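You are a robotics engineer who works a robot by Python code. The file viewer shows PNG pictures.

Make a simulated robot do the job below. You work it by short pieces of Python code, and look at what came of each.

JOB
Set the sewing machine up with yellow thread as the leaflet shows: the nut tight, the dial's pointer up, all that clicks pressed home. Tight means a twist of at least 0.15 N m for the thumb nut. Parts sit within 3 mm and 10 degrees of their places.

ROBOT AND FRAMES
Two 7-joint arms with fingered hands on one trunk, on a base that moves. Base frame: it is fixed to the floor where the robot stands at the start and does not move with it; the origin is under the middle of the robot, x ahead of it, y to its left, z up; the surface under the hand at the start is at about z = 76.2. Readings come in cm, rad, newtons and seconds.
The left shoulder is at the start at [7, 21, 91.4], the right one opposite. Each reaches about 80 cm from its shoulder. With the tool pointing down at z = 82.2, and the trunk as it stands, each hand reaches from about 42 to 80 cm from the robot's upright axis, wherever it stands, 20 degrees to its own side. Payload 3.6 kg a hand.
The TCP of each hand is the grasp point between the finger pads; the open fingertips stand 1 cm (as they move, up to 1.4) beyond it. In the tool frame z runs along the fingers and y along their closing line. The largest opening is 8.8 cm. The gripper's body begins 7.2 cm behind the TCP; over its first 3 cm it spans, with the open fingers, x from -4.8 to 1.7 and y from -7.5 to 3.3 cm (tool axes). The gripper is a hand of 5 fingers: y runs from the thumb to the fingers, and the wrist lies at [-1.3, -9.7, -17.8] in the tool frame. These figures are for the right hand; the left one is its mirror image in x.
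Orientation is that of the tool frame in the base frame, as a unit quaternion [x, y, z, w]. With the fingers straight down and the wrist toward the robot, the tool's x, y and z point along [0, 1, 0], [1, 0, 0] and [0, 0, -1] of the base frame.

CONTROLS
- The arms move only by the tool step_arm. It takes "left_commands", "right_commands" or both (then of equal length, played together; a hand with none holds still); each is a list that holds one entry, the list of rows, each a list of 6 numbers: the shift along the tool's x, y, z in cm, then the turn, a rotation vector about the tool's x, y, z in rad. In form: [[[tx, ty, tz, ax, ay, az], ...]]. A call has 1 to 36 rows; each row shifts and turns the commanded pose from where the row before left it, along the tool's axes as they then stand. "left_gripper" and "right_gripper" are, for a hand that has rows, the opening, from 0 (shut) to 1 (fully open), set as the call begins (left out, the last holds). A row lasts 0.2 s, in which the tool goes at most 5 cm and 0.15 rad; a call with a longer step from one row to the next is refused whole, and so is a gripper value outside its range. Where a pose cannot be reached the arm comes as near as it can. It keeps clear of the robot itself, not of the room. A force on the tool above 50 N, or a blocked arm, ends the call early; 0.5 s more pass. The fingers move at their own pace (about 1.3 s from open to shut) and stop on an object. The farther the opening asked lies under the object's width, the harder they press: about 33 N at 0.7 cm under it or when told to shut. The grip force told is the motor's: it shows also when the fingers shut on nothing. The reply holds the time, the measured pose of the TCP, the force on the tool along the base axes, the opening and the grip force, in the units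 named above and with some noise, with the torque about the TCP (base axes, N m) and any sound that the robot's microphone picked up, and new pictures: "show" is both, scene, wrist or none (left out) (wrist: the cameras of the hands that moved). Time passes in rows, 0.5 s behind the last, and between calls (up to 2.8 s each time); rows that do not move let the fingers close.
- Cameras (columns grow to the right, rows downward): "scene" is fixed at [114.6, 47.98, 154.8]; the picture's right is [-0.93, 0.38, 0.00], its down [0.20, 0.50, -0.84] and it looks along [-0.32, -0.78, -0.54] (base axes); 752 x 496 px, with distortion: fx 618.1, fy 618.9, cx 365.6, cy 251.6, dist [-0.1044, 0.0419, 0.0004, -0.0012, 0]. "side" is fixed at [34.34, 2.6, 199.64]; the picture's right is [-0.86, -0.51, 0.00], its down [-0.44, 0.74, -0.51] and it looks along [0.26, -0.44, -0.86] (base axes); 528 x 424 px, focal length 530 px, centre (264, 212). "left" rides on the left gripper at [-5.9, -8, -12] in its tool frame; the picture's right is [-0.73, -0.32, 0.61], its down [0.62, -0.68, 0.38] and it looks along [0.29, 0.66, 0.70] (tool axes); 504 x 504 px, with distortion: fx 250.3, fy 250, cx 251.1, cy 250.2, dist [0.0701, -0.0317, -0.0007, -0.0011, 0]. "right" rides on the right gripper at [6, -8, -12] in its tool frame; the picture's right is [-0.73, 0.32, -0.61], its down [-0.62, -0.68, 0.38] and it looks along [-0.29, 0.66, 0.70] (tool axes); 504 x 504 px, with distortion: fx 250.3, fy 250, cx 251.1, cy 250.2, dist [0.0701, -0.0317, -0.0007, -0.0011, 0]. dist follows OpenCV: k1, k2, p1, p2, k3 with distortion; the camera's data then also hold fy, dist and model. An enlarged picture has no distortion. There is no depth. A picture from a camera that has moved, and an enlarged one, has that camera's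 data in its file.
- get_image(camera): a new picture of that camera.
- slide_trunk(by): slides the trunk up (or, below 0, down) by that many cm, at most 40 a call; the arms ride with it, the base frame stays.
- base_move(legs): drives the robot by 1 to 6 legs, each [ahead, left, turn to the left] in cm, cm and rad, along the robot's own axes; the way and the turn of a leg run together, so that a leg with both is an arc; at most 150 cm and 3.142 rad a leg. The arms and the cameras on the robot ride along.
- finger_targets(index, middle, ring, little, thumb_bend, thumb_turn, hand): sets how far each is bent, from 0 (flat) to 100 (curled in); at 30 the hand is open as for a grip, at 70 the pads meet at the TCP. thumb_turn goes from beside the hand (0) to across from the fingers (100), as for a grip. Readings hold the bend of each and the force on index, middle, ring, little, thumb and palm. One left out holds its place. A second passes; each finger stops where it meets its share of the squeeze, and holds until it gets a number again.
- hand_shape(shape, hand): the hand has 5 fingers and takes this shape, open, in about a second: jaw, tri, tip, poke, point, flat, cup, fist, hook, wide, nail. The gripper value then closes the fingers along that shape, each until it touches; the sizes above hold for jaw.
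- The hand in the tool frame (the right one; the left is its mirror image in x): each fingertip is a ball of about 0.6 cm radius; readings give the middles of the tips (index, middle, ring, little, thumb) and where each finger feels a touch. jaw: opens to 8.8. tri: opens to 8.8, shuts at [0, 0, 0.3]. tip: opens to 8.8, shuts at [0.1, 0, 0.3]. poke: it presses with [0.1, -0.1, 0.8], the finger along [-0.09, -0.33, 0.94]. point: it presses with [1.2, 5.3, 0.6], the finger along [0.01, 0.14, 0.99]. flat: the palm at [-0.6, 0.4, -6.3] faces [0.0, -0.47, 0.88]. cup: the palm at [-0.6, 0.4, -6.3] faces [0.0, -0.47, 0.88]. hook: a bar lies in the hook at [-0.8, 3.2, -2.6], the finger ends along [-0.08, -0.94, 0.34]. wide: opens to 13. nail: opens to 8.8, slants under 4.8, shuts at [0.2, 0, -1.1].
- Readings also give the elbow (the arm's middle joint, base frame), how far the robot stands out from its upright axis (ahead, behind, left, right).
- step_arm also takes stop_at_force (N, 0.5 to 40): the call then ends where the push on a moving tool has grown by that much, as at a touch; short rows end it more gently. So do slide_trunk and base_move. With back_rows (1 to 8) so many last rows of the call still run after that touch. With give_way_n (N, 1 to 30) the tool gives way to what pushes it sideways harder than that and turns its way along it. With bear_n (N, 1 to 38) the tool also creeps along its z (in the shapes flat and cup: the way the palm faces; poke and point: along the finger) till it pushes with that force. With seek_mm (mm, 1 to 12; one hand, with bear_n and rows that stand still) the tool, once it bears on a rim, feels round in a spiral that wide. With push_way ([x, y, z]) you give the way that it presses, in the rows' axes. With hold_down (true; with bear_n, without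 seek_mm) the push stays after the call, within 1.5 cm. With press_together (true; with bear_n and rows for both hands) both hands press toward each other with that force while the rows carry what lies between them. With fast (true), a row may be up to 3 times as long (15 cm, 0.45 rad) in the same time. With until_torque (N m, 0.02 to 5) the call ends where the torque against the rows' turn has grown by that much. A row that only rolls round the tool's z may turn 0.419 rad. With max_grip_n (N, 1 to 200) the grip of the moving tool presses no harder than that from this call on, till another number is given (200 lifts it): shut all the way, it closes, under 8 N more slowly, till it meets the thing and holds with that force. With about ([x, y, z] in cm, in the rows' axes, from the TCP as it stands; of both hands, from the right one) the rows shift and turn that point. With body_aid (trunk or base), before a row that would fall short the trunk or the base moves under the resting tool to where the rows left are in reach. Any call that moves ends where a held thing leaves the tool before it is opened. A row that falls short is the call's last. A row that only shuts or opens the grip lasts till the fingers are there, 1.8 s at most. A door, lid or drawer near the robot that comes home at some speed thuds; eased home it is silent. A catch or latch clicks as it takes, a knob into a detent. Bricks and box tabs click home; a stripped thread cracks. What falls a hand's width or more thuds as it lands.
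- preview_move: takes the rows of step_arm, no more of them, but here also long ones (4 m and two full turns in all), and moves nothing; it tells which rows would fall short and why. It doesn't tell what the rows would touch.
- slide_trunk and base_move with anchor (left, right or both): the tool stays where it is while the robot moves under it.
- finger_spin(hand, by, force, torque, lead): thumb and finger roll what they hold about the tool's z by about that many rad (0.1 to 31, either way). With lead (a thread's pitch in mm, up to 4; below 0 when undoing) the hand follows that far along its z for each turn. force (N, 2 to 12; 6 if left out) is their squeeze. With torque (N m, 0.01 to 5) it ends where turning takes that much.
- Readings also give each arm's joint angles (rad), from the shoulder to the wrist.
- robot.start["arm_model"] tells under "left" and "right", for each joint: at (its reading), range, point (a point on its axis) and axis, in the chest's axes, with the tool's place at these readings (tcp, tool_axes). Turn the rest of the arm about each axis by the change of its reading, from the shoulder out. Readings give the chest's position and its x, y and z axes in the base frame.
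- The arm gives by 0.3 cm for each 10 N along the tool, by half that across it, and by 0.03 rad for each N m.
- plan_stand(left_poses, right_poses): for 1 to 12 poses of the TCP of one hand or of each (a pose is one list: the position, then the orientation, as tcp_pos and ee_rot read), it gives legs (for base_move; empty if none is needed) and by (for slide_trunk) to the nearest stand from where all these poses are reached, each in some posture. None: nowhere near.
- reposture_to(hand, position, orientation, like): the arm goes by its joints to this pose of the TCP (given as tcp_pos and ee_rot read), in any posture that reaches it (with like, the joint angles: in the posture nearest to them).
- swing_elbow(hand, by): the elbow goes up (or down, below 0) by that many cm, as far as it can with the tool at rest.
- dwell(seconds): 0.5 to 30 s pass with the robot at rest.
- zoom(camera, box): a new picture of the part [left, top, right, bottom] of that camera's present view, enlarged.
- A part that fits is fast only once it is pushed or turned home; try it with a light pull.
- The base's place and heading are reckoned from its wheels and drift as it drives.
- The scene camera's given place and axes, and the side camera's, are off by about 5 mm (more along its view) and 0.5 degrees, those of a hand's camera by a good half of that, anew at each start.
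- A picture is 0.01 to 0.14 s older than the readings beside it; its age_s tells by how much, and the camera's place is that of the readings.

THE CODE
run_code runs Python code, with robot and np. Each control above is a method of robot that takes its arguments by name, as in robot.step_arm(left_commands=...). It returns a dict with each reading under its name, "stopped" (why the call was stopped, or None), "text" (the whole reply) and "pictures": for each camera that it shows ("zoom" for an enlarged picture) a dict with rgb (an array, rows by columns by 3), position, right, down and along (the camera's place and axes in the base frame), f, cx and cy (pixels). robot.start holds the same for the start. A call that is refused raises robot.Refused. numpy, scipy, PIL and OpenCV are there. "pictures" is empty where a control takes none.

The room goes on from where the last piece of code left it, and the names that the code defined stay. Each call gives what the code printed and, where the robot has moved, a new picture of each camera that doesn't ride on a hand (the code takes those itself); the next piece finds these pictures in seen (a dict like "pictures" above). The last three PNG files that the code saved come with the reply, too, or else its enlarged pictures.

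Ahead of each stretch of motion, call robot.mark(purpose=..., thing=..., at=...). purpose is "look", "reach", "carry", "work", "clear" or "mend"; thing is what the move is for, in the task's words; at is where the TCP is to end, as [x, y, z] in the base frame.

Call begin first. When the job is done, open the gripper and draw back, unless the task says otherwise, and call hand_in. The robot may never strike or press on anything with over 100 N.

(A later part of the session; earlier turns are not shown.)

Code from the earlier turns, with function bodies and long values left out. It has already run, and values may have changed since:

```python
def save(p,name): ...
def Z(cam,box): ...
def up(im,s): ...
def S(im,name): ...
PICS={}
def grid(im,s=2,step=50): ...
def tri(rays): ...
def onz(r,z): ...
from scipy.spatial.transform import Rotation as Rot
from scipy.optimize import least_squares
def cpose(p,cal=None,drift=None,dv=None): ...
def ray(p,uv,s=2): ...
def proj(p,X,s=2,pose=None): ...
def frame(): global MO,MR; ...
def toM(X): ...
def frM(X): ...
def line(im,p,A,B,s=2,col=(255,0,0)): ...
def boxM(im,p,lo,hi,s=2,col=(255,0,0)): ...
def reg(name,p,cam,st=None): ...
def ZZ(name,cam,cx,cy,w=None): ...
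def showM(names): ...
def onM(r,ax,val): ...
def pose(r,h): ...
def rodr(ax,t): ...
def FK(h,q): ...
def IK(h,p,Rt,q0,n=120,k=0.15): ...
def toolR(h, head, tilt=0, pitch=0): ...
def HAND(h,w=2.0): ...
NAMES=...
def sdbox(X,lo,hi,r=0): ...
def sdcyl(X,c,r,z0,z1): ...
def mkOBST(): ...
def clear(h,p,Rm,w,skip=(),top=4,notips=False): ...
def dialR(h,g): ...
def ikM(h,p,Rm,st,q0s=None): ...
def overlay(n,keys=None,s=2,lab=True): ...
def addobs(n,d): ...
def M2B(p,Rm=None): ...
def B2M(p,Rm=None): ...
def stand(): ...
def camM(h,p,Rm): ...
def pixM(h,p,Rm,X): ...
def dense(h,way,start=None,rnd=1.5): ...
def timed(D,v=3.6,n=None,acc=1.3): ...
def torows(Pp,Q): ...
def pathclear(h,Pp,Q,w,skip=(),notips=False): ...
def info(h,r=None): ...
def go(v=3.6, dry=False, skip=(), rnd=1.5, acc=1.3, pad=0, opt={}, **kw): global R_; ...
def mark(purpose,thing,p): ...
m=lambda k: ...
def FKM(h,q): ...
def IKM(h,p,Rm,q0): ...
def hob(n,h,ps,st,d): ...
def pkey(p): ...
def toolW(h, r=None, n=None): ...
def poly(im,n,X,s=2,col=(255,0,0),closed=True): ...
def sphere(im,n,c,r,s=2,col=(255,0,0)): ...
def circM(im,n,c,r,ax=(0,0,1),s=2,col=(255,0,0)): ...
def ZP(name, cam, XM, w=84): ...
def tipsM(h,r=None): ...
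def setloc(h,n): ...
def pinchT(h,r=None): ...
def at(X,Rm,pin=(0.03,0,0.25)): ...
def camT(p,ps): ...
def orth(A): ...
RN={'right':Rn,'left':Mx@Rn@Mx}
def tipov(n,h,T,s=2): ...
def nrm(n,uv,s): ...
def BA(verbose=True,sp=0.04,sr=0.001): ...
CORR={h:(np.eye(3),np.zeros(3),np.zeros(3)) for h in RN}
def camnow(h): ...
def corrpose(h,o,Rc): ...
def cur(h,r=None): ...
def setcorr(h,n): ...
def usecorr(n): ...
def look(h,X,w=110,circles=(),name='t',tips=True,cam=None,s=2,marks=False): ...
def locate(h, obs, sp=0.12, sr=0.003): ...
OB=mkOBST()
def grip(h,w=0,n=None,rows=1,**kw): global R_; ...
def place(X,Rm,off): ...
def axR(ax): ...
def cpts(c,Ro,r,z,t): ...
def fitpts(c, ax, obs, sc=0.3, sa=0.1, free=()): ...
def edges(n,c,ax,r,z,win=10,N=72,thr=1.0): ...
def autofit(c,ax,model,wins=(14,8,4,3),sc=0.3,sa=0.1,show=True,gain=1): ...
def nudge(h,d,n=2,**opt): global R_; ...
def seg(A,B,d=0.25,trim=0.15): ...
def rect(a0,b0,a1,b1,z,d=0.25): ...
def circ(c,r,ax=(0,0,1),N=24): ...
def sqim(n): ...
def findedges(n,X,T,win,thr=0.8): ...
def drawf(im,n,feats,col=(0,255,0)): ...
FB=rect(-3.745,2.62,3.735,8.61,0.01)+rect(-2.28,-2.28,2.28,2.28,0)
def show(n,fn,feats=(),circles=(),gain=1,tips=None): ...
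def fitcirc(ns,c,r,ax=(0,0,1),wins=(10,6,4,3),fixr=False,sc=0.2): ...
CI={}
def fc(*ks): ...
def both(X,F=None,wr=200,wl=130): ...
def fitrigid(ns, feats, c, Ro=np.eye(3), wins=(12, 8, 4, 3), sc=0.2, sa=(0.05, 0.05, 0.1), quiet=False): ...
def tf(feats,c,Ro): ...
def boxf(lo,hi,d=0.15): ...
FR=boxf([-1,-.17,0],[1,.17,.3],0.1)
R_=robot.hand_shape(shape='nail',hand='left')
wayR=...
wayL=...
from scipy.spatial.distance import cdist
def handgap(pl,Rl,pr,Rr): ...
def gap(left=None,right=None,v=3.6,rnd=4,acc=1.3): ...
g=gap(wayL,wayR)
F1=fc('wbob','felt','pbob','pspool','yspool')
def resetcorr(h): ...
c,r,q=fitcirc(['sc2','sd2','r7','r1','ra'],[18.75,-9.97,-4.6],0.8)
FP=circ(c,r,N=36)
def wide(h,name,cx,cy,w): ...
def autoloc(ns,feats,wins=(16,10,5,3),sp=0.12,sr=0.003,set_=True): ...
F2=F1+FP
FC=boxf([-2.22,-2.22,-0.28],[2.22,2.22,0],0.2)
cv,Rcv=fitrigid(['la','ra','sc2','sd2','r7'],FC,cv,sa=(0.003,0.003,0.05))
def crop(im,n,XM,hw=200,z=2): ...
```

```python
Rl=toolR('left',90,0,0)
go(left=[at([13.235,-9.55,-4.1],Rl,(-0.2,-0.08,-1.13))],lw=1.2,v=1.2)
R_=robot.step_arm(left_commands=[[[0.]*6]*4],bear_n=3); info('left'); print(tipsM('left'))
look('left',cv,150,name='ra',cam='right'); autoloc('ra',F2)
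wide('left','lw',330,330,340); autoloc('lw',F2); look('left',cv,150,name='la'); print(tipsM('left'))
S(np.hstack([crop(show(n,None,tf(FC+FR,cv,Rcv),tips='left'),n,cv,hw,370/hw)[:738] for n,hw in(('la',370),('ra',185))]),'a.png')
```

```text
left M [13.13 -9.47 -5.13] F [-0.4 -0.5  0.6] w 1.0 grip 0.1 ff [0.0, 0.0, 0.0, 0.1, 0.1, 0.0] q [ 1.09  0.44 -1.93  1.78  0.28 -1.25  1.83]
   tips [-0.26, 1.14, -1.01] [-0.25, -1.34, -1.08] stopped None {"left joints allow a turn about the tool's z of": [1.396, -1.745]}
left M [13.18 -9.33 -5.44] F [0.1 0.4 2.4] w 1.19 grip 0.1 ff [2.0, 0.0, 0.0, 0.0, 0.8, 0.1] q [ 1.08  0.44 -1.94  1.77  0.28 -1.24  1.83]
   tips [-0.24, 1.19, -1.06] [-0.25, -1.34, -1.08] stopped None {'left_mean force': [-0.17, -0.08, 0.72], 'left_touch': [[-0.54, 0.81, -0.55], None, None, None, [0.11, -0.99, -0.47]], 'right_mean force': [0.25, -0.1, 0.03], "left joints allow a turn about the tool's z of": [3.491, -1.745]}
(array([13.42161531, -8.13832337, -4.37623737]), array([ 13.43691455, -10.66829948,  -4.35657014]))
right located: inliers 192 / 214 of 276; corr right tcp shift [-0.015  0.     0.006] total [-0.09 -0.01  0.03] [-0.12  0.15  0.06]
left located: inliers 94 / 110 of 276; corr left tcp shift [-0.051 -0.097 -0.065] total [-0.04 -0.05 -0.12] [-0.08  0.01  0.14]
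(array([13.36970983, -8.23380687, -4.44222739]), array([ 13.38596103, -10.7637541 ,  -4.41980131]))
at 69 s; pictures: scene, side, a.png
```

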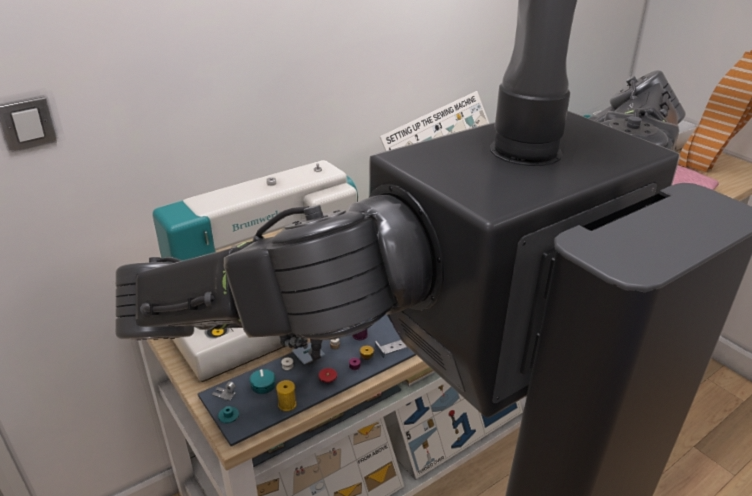

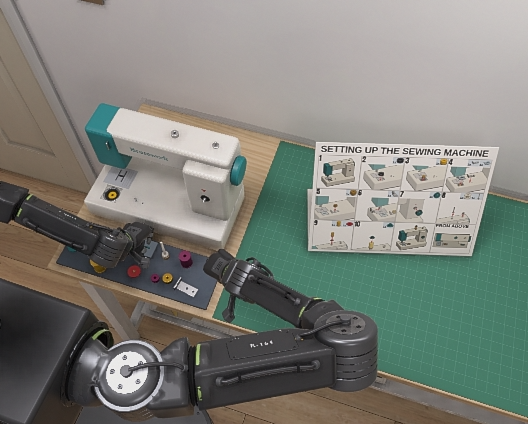

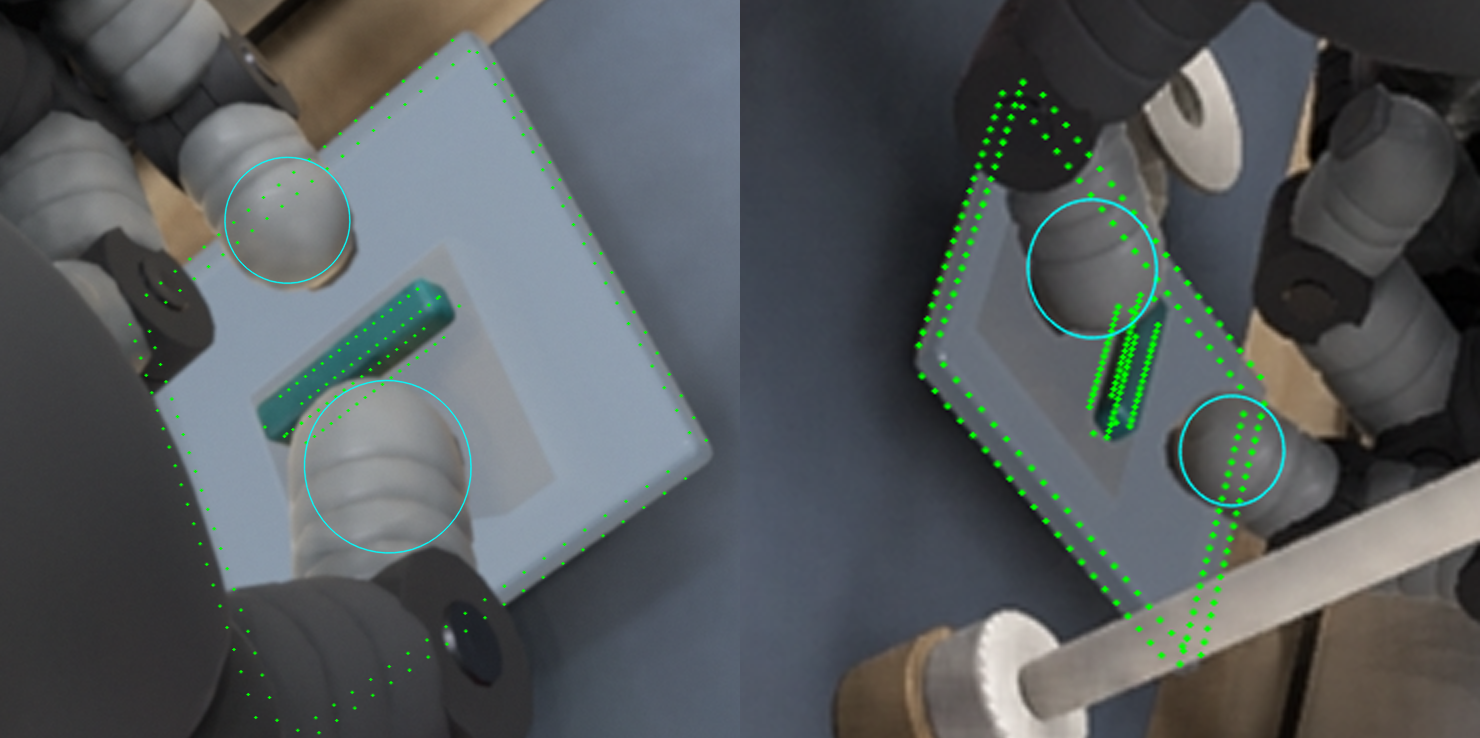

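```python
grip('left',0,7,rows=3,bear_n=2.5); print(tipsM('left'))
look('left',cv,150,name='ra',cam='right'); autoloc('ra',F2)
wide('left','lw',330,330,340); autoloc('lw',F2); look('left',cv,150,name='la'); print(tipsM('left'))
cv2_,Rcv2=fitrigid(['la','ra'],FC,cv)
S(np.hstack([crop(show(n,None,tf(FC,cv2_,Rcv2)),n,cv,hw,370/hw)[:738] for n,hw in(('la',370),('ra',185))]),'a.png')
```

```text
left M [13.08 -9.46 -5.51] F [-0.1 -0.2  0.3] w 0.13 grip 7.0 ff [4.8, 0.0, 0.1, 0.0, 5.2, 0.1] q [ 1.08  0.44 -1.94  1.77  0.28 -1.25  1.83]
   tips [-0.29, 0.49, -1.05] [-0.17, -0.78, -1.17] stopped None {'left_mean force': [0.25, -0.15, 1.92], 'left_touch': [[-0.11, -0.03, -0.67], None, None, None, [-0.06, -0.36, -0.73]], 'right_mean force': [0.15, -0.06, -0.07], "left joints allow a turn about the tool's z of": [3.491, -1.745]}
(array([13.37908334, -8.97233385, -4.46445613]), array([ 13.26248441, -10.24238534,  -4.34168032]))
right located: inliers 192 / 205 of 276; corr right tcp shift [ 0.004  0.001 -0.005] total [-0.09 -0.01  0.03] [-0.11  0.15  0.07]
left located: inliers 91 / 110 of 276; corr left tcp shift [-0.002 -0.012 -0.008] total [-0.04 -0.07 -0.12] [-0.11 -0.02  0.14]
(array([13.37687943, -8.98412426, -4.47262306]), array([ 13.2602237 , -10.25411252,  -4.3492485 ]))
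centre [13.276 -9.67  -5.082] rot deg [ 0.46  0.4  -1.56] inl 173 / 208
at 76 s; pictures: scene, side, a.png
```

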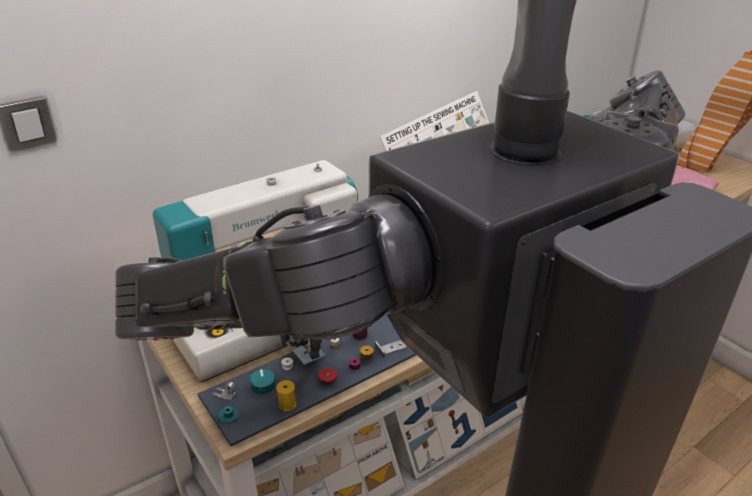

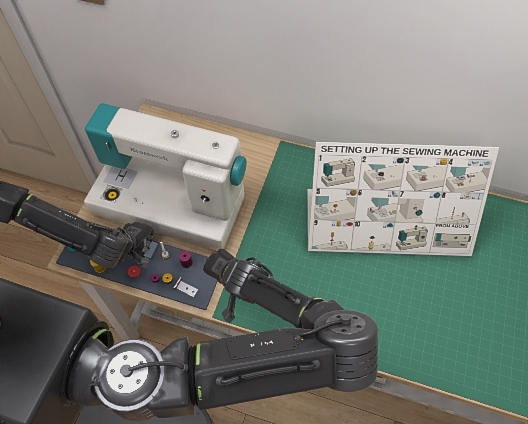

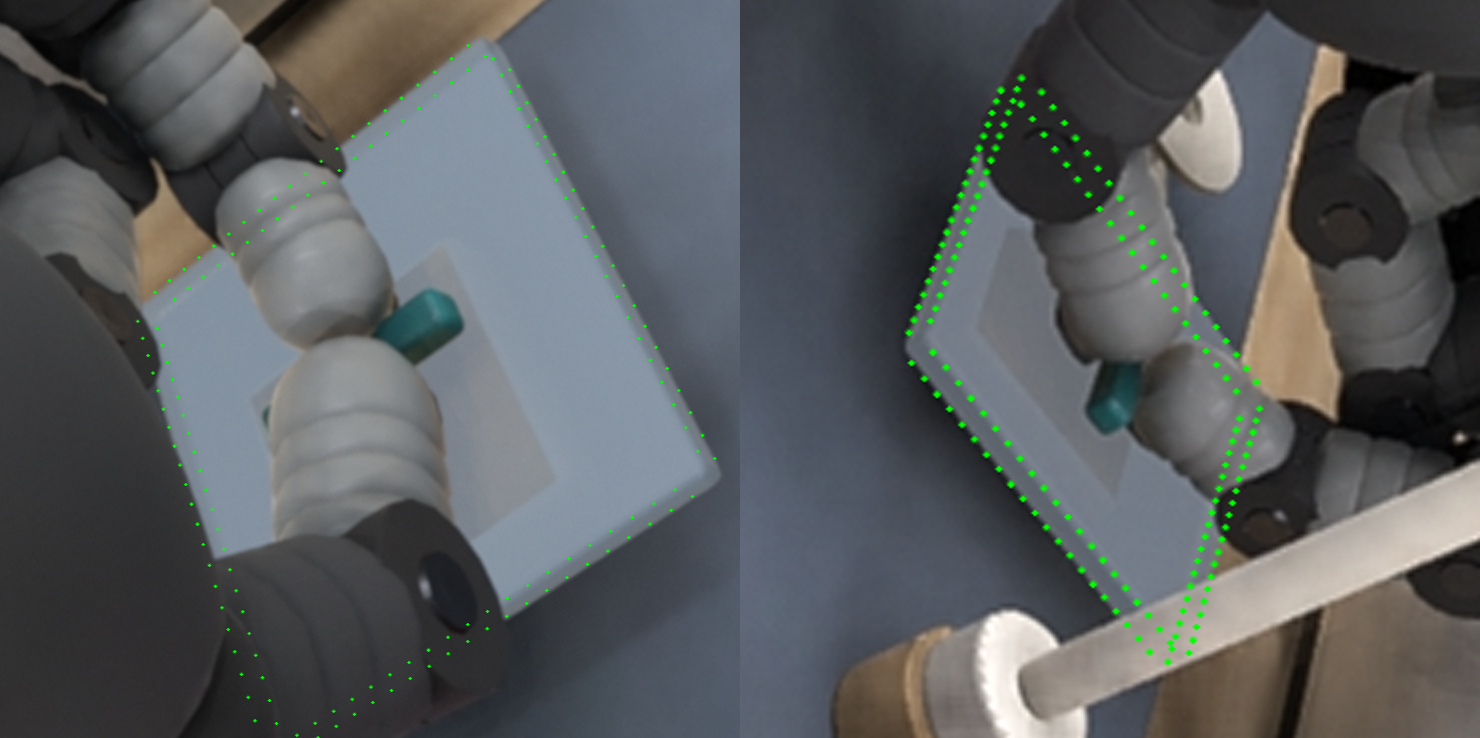

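```python
p,Rm=cur('left'); offv=Rm.T@(cv2_-p); Rv_=Rm.T@Rcv2; del OB['cover']
R2=rodr([0,0,1],np.radians(1.5))@Rm
way=[(p+[0,0,3],Rm),(p+[-1,0,7.5],Rm),place([3,-4,2.6],R2,offv),place([0,-0.6,1.8],R2,offv),place([0,0,0.9],R2,offv)]
go(left=way,rnd=2,dry=True)
mark('carry','bobbin cover',[0,0,-0.4])
go(left=way,rnd=2,v=2.5,acc=0.55,opt=dict(max_grip_n=8))
def both(X,F=None,wr=200,wl=130,h='right'):
    F=FB if F is None else F
    look(h,X,wr,name='ra',cam='right'); look(h,X,wl,name='la',cam='left'); autoloc('ra',F,wins=(20,12,8,4,3)); autoloc('la',F,wins=(20,12,8,4,3))
look('left',[2,0,0],110,name='ra',cam='right'); look('left',[1.5,1,0],240,name='la'); ZP('sa','side',[1.5,0,0],70)
p,Rm=cur('left'); c=p+Rm@offv
for n,fn in zip(['la','ra','sa'],['a.png','b.png','c.png']): show(n,fn,FB+tf(FC,c,Rm@Rv_))
```

```text
left 10 rows [(-0.41, 'bed', 'idist', 48), (-0.15, 'table', 'idist', 0), (0.23, 'head', 'mprox', 48)]
every row is in reach
left fingertips at the last pose, as now bent (base frame): [[106.6, -41.5, 84.5], [107.5, -40.6, 88.4], [108.8, -40.0, 88.9], [109.8, -39.7, 89.3], [106.5, -40.2, 84.6]]
left M [-0.32  0.06  0.26] F [-0.2  0.4 -0.5] w 0.0 grip 8.0 ff [6.1, 0.0, 0.1, 0.0, 6.1, 0.0] q [ 1.27  0.76 -1.88  1.72  0.5  -0.94  1.52]
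   tips [-0.23, 0.38, -1.05] [-0.18, -0.85, -1.08] stopped None {'left_touch': [[0.02, 0.09, -0.61], None, None, None, [0.14, -0.35, -0.64]], "left joints allow a turn about the tool's z of": [0.698, -1.92]}
at 84 s; pictures: scene, side, a.png, b.png, c.png
```

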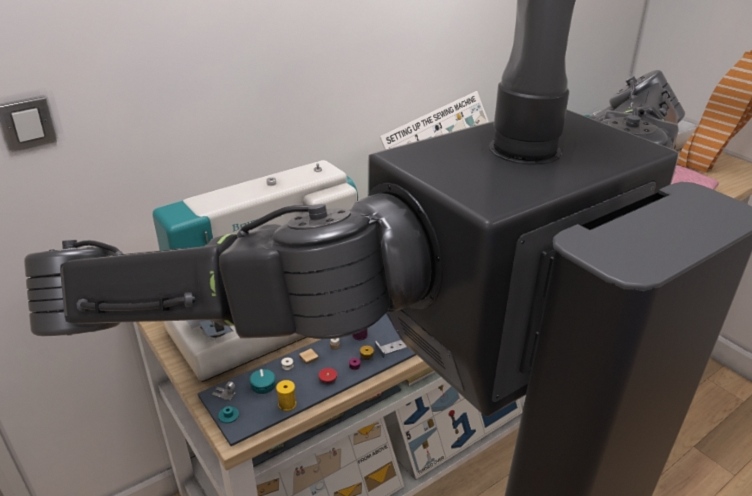

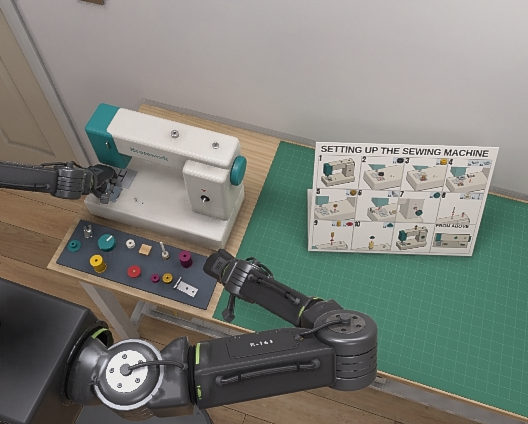

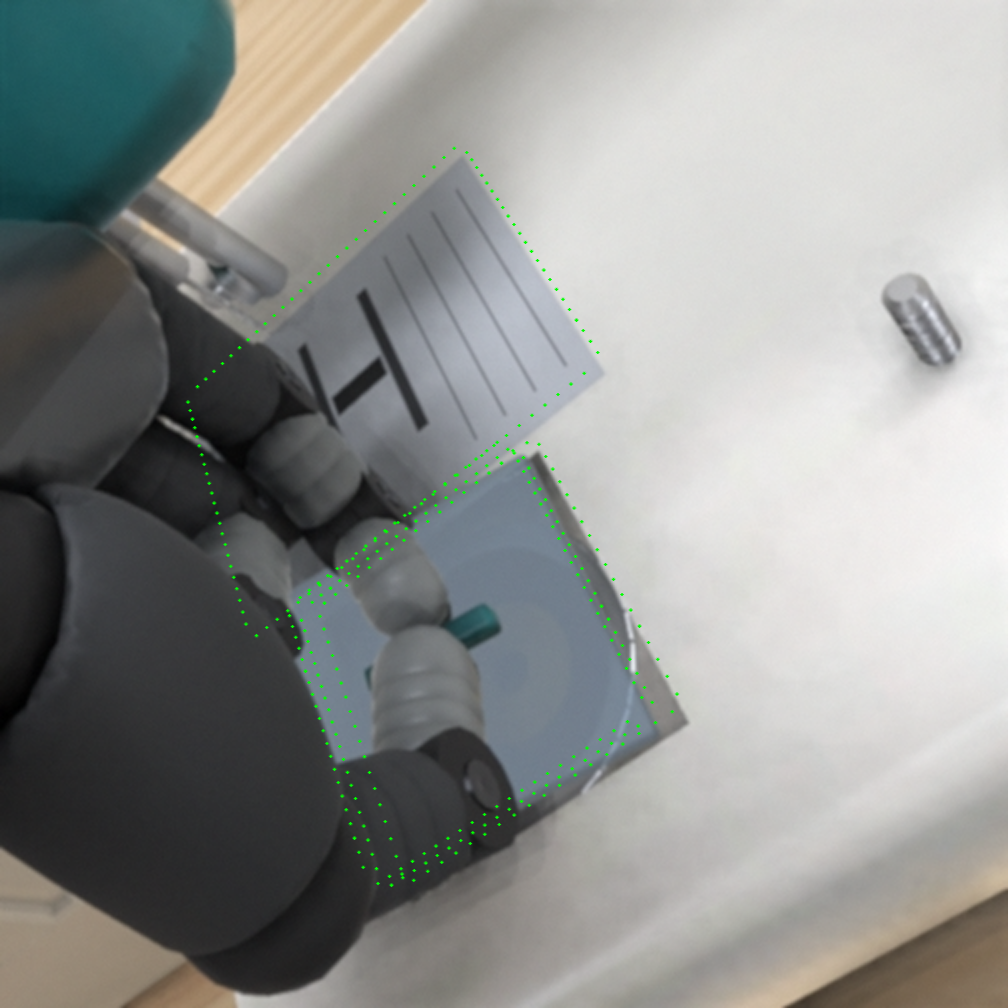

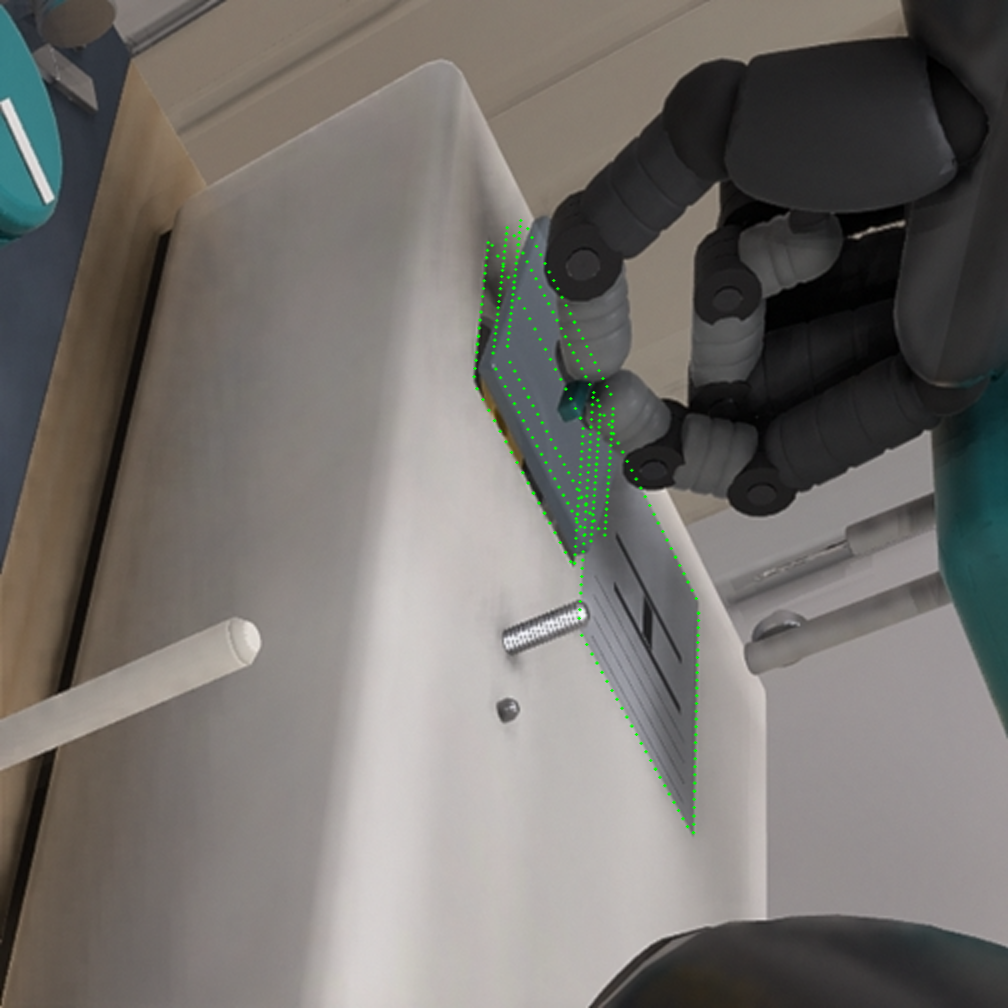

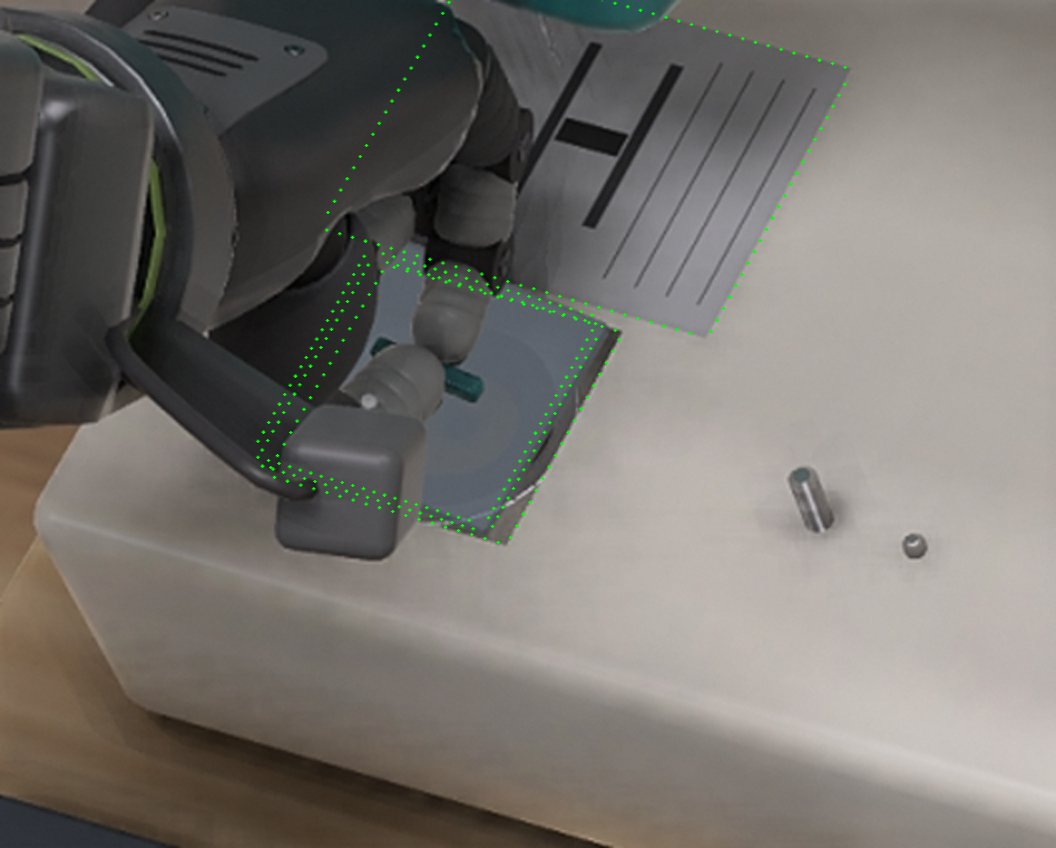

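```python
FN=rect(-3.745,2.62,3.735,8.61,0.01)
FBr=FN+seg([2.28,-2.28,0],[2.28,2.28,0])+seg([0.5,-2.28,0],[2.28,-2.28,0])
locate('left',[('la','np_br',(463,157)),('la','np_fr',(606,373)),('la','rec_br',(538,452)),('la','rec_fr',(689,722))],sp=0.2)
autoloc('la',FBr,wins=(5,4,3)); autoloc('ra',FN,wins=(6,4,3))
def fitcorn(obs,c,Ro,sc=0.5,sa=0.3):
    def f(x):
        Rx=Rot.from_rotvec(x[3:]).as_matrix()@Ro
        return np.concatenate([x[:3]/sc,x[3:]/sa]+[(proj(n,frM(c+x[:3]+Rx@np.array(X,float)))-uv)/2 for n,X,uv in obs])
    s=least_squares(f,np.zeros(6)); Rx=Rot.from_rotvec(s.x[3:]).as_matrix()@Ro
    print('centre',(c+s.x[:3]).round(3),'rot',np.degrees(Rot.from_matrix(Rx).as_rotvec()).round(1),'res',(s.fun[6:]*2).round(1)); return c+s.x[:3],Rx
p,Rm=cur('left'); c=p+Rm@offv
look('left',c,70,name='rb',cam='right'); look('left',c,130,name='lb')
S(show('rb',None,gain=1.3),'a.png'); S(show('lb',None,gain=1.0),'b.png'); print(c,tipsM('left'))
```

```text
resid [-0.2 -0.1 -0.1  0.4  0.7 -0.5 -0.3  0.1]
corr left tcp shift [0.084 0.167 0.147] total [ 0.02  0.08 -0.  ] [ 0.02 -0.   -0.03]
left located: inliers 86 / 92 of 128; corr left tcp shift [-0.     0.028 -0.05 ] total [ 0.02  0.11 -0.05] [ 0.02 -0.01 -0.06]
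right located: inliers 79 / 83 of 104; corr right tcp shift [ 0.033 -0.023 -0.018] total [-0.05 -0.03  0.01] [-0.06  0.15  0.04]
[-0.04218555  0.06287098  0.79406304] (array([-0.01257961,  0.63874914,  1.40416775]), array([-0.03759387, -0.59194563,  1.43679737]))
at 87 s; pictures: a.png, b.png
```

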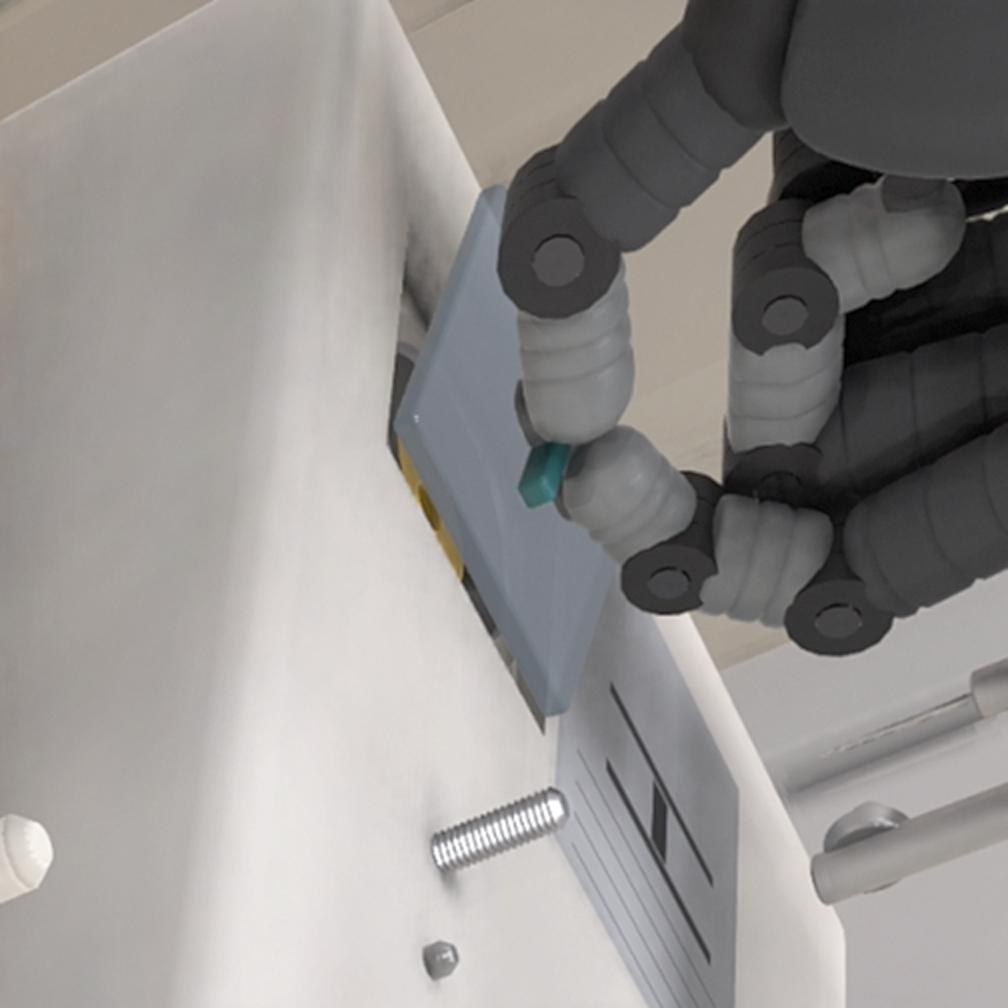

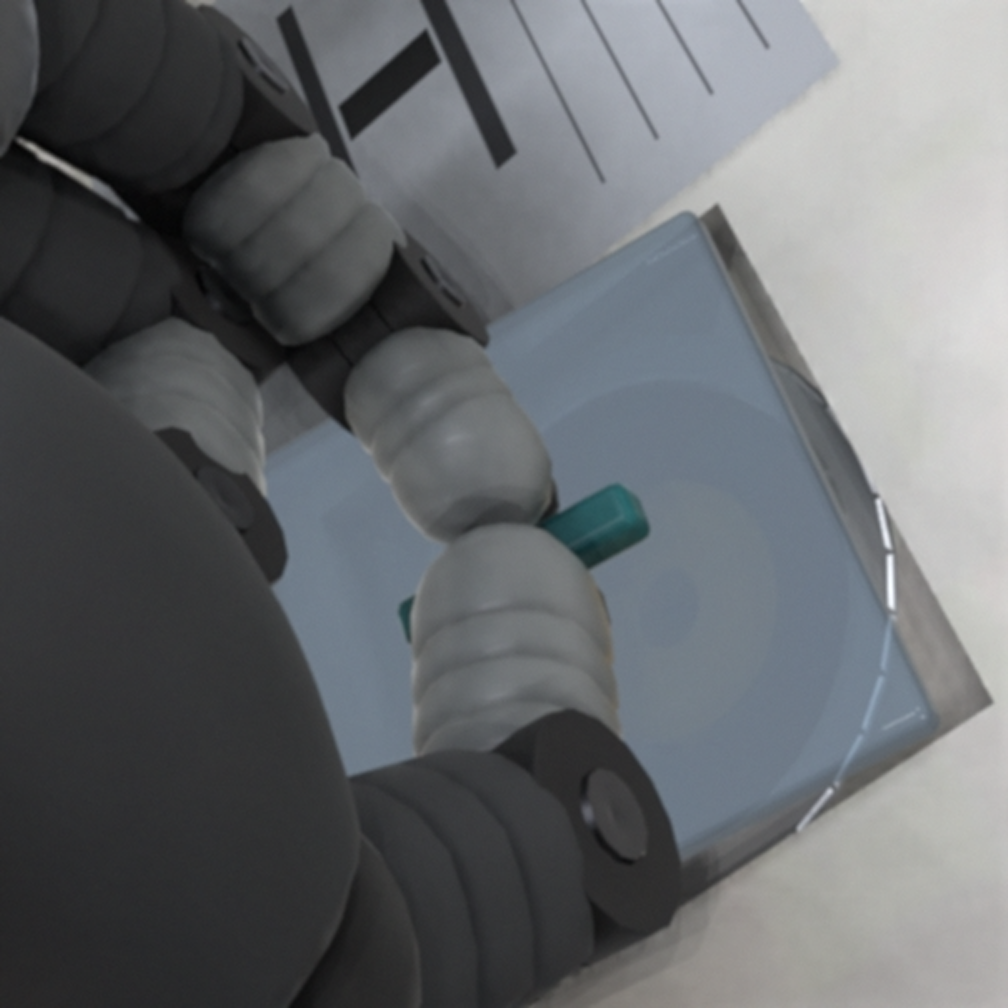

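```python
s_=2.21
obs=[('rb',(s_,-s_,-.28),(396,427)),('rb',(-s_,-s_,-.28),(484,188)),('rb',(s_,s_,-.28),(547,714)),('rb',(s_,s_,0),(568,706)),('rb',(s_,-s_,0),(418,419)),('rb',(-s_,-s_,0),(504,186)),('lb',(s_,s_,0),(688,210)),('lb',(s_,-s_,-.28),(940,722))]
c1,Rc1=fitcorn(obs,c,np.eye(3))
H_=2.235
def covf(which):
    E={'ft':seg([-H_,-H_,0],[H_,-H_,0],.15),'fb':seg([-H_,-H_,-.28],[H_,-H_,-.28],.15),'rt':seg([H_,-H_,0],[H_,H_,0],.15),'rb':seg([H_,-H_,-.28],[H_,H_,-.28],.15),'bt':seg([-H_,H_,-.02],[H_,H_,-.02],.15),'lt':seg([-H_,-H_,-.02],[-H_,H_,-.02],.15)}
    return sum([E[k] for k in which],[])
FCV={'rb':covf(['fb','rb','bt']),'lb':covf(['fb','rb','bt']),'sa':covf(['fb','rb','bt'])}
c1,Rc1=fitrigid(['rb','lb','sa'],FCV,c1,Rc1,wins=(6,4,3))
S(np.hstack([up(show(n,None,tf(FCV[n],c1,Rc1)),.75) for n in('rb','lb')]),'a.png')
print([ (c1+Rc1@np.array([x,y,-.28])).round(2) for x in(-H_,H_) for y in(-H_,H_)])
```

```text
centre [-0.115  0.048  0.741] rot [ 0.2 10.4 -2. ] res [-0.3 -2.1 -0.6  2.7 -0.3  1.7 -0.5  3.4 -0.8 -2.1  0.3 -3.9 -2.4 -0.9
  1.2 -0.2]
centre [-0.121  0.064  0.707] rot deg [ 0.67 10.21 -2.71] inl 139 / 169
[array([-2.47, -2.06,  0.81]), array([-2.26,  2.4 ,  0.85]), array([ 1.92, -2.27,  0.02]), array([2.13, 2.2 , 0.05])]
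at 87 s; pictures: a.png
```

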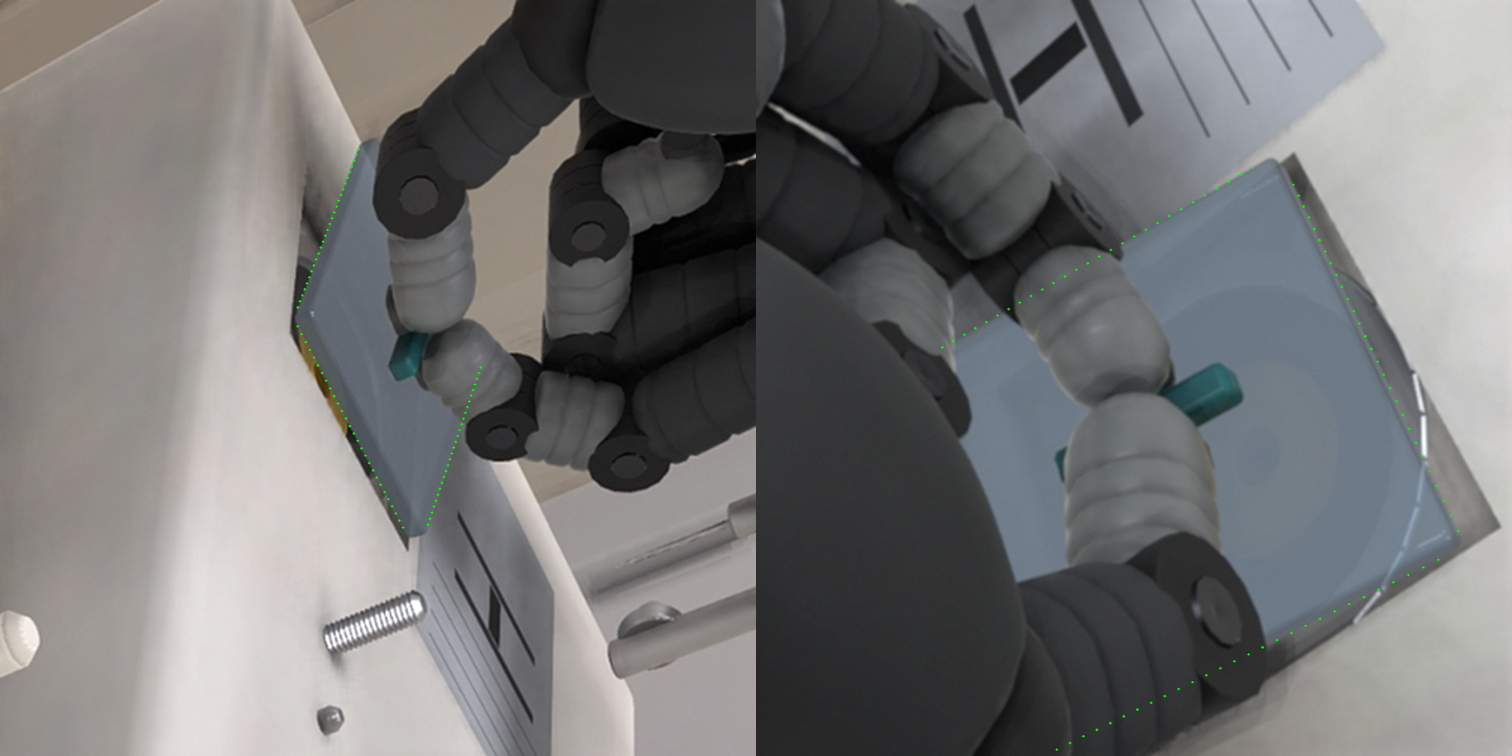

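```python
def about(h,c,d,rv=(0,0,0)):
    p,Rm=cur(h); Q=Rot.from_rotvec(np.radians(rv)).as_matrix(); return (np.array(c)+d+Q@(p-c),Q@Rm)
def covlook(c,Rc):
    look('left',[2,0,0],110,name='ra',cam='right'); look('left',[1.5,1,0],240,name='la'); ZP('sa','side',[1.5,0,0],70)
    autoloc('la',FBr,wins=(14,8,4,3)); autoloc('ra',FN,wins=(8,4,3))
    look('left',[0,0,.6],70,name='rb',cam='right'); look('left',[0,0,.6],130,name='lb')
    c,Rc=fitrigid(['rb','lb','sa'],FCV,c,Rc,wins=(12,8,4,3))
    S(np.hstack([up(show(n,None,tf(FCV[n],c,Rc),gain=1.2),.75) for n in('rb','lb')]),'a.png')
    print([ (c+Rc@np.array([x,y,-.28])).round(2).tolist() for x in(-H_,H_) for y in(-H_,H_)]); return c,Rc
mark('work','bobbin cover',[0,0,-0.4])
d=np.array([0.17,-0.06,0.05])
go(left=[about('left',c1,d,(0,0,2.5))],v=0.7)
c1,Rc1=covlook(c1+d,rodr([0,0,1],np.radians(2.5))@Rc1)
```

```text
left M [0.01 0.27 0.33] F [0.4 1.4 0. ] w 0.0 grip 7.7 ff [6.5, 0.0, 0.0, 0.0, 6.6, 0.1] q [ 1.26  0.74 -1.87  1.72  0.5  -0.98  1.56]
   tips [-0.23, 0.38, -1.05] [-0.18, -0.85, -1.08] stopped None {'left_touch': [[-0.02, 0.0, -0.62], None, None, None, [-0.05, -0.4, -0.6]], "left joints allow a turn about the tool's z of": [0.873, -1.92]}
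left located: inliers 82 / 86 of 128; corr left tcp shift [ 0.013 -0.095  0.086] total [0.03 0.01 0.03] [ 0.02  0.04 -0.04]
right located: inliers 75 / 80 of 104; corr right tcp shift [ 0.004 -0.005 -0.003] total [-0.05 -0.04  0.01] [-0.03  0.15  0.03]
centre [ 0.157 -0.003  0.753] rot deg [ 0.56 13.09 -0.25] inl 108 / 130
[[-2.1, -2.23, 0.97], [-2.07, 2.24, 1.01], [2.26, -2.24, -0.05], [2.28, 2.23, -0.01]]
at 92 s; pictures: scene, side, a.png
```

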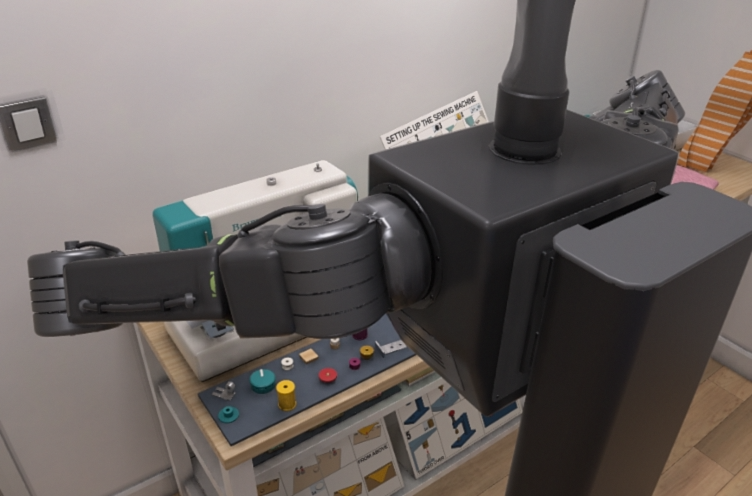

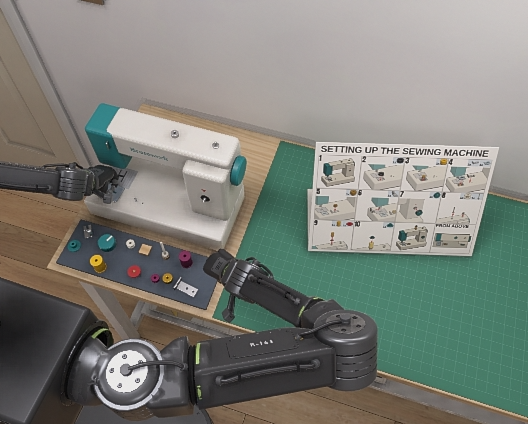

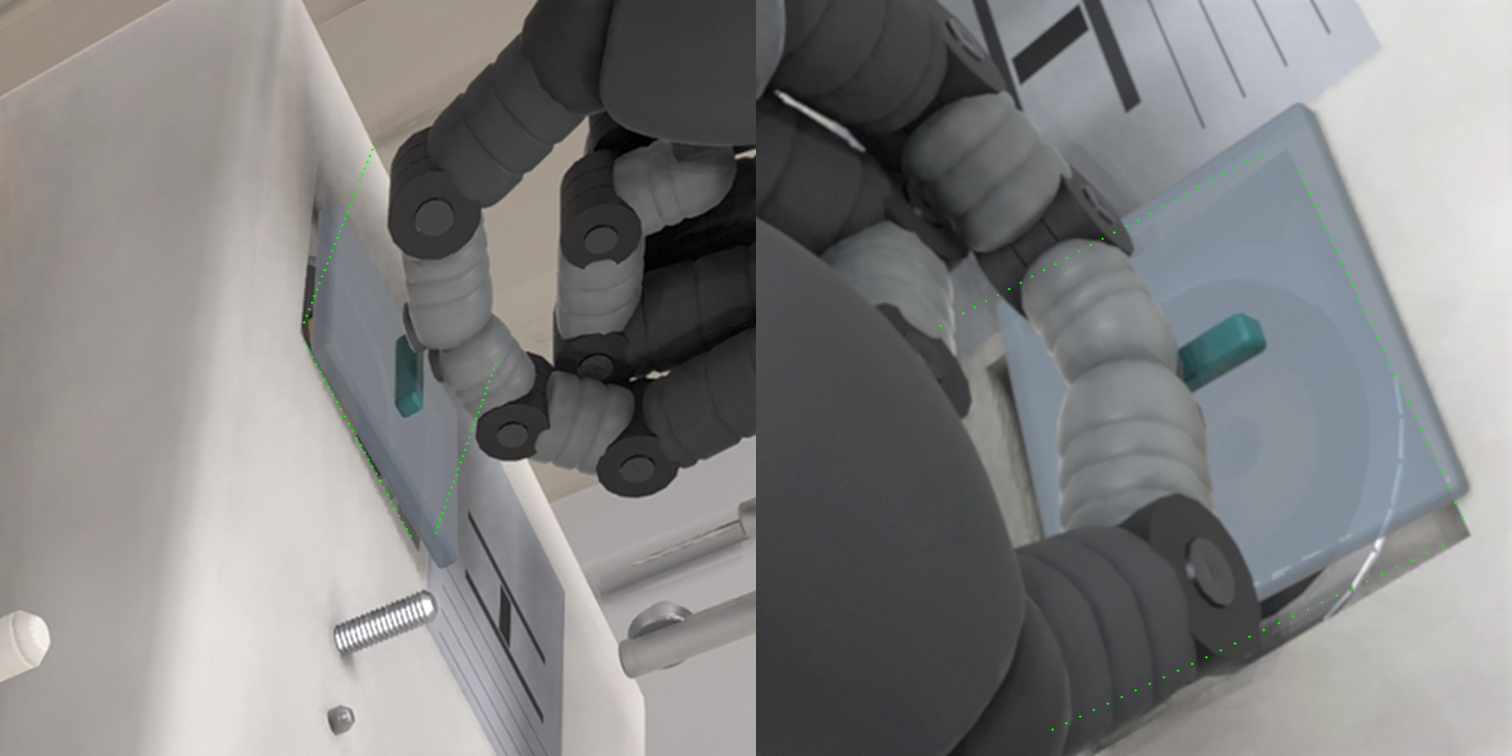

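```python
obs=[('rb',(s_,s_,-.28),(590,754)),('rb',(s_,s_,0),(610,747)),('rb',(-s_,-s_,0),(445,273)),('lb',(s_,s_,0),((1297-756)/.75,102/.75)),('lb',(s_,-s_,-.28),((1468-756)/.75,493/.75))]
c1,Rc1=fitcorn(obs,np.array([.5,.4,.28]),np.eye(3),sa=0.05)
FCV={'rb':covf(['fb','rb','bt']),'lb':covf(['fb','rb','bt','lt']),'sa':covf(['fb','rb','bt'])}
c1,Rc1=fitrigid(['rb','lb','sa'],FCV,c1,Rc1,wins=(6,4,3))
S(np.hstack([up(show(n,None,tf(FCV[n],c1,Rc1),gain=1.2),.75) for n in('rb','lb')]),'a.png')
print([ (c1+Rc1@np.array([x,y,-.28])).round(2).tolist() for x in(-H_,H_) for y in(-H_,H_)]); print(tipsM('left'))
```

```text
centre [0.467 0.291 0.335] rot [ 0.4 -7.2 -4.5] res [-4.9  0.8 -3.4 -2.9 -1.3 -3.  -3.  -8.8  0.3  2.2]
centre [0.464 0.279 0.348] rot deg [ 0.56 -6.76 -3.87] inl 76 / 95
[[-1.87, -1.8, -0.22], [-1.57, 2.66, -0.16], [2.56, -2.1, 0.3], [2.86, 2.36, 0.36]]
(array([0.22907018, 0.56540221, 1.46751036]), array([ 0.25950931, -0.66526966,  1.49614956]))
at 92 s; pictures: a.png
```

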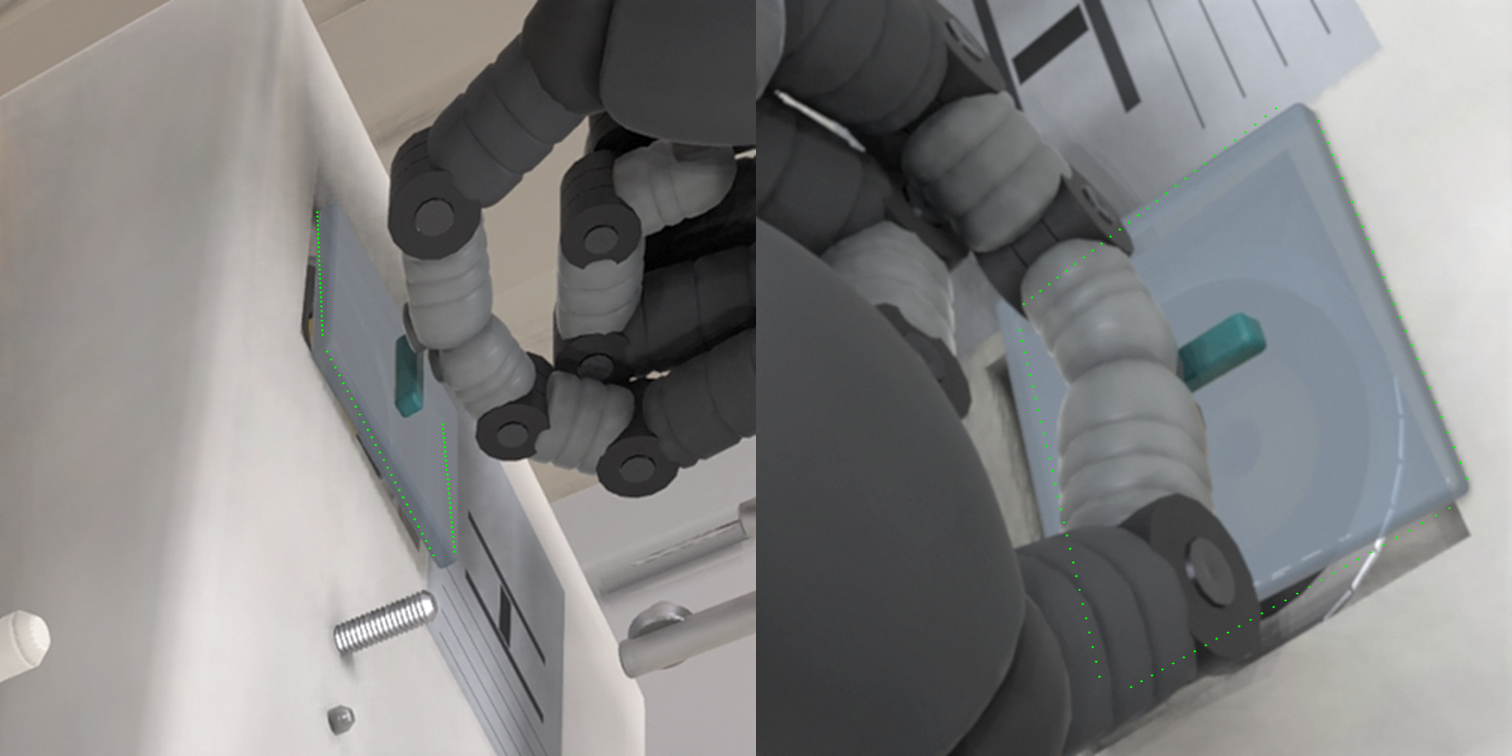

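```python
look('left',[0.4,.4,.3],48,name='rb',cam='right'); look('left',[0.5,0.4,.3],140,name='lb'); ZP('sb','side',[0.5,0.3,0.3],36)
S(show('rb',None,gain=1.3),'a.png'); S(show('lb',None,gain=1.2),'b.png'); S(show('sb',None,gain=1.3),'c.png')
```

```text
at 95 s; pictures: a.png, b.png, c.png
```

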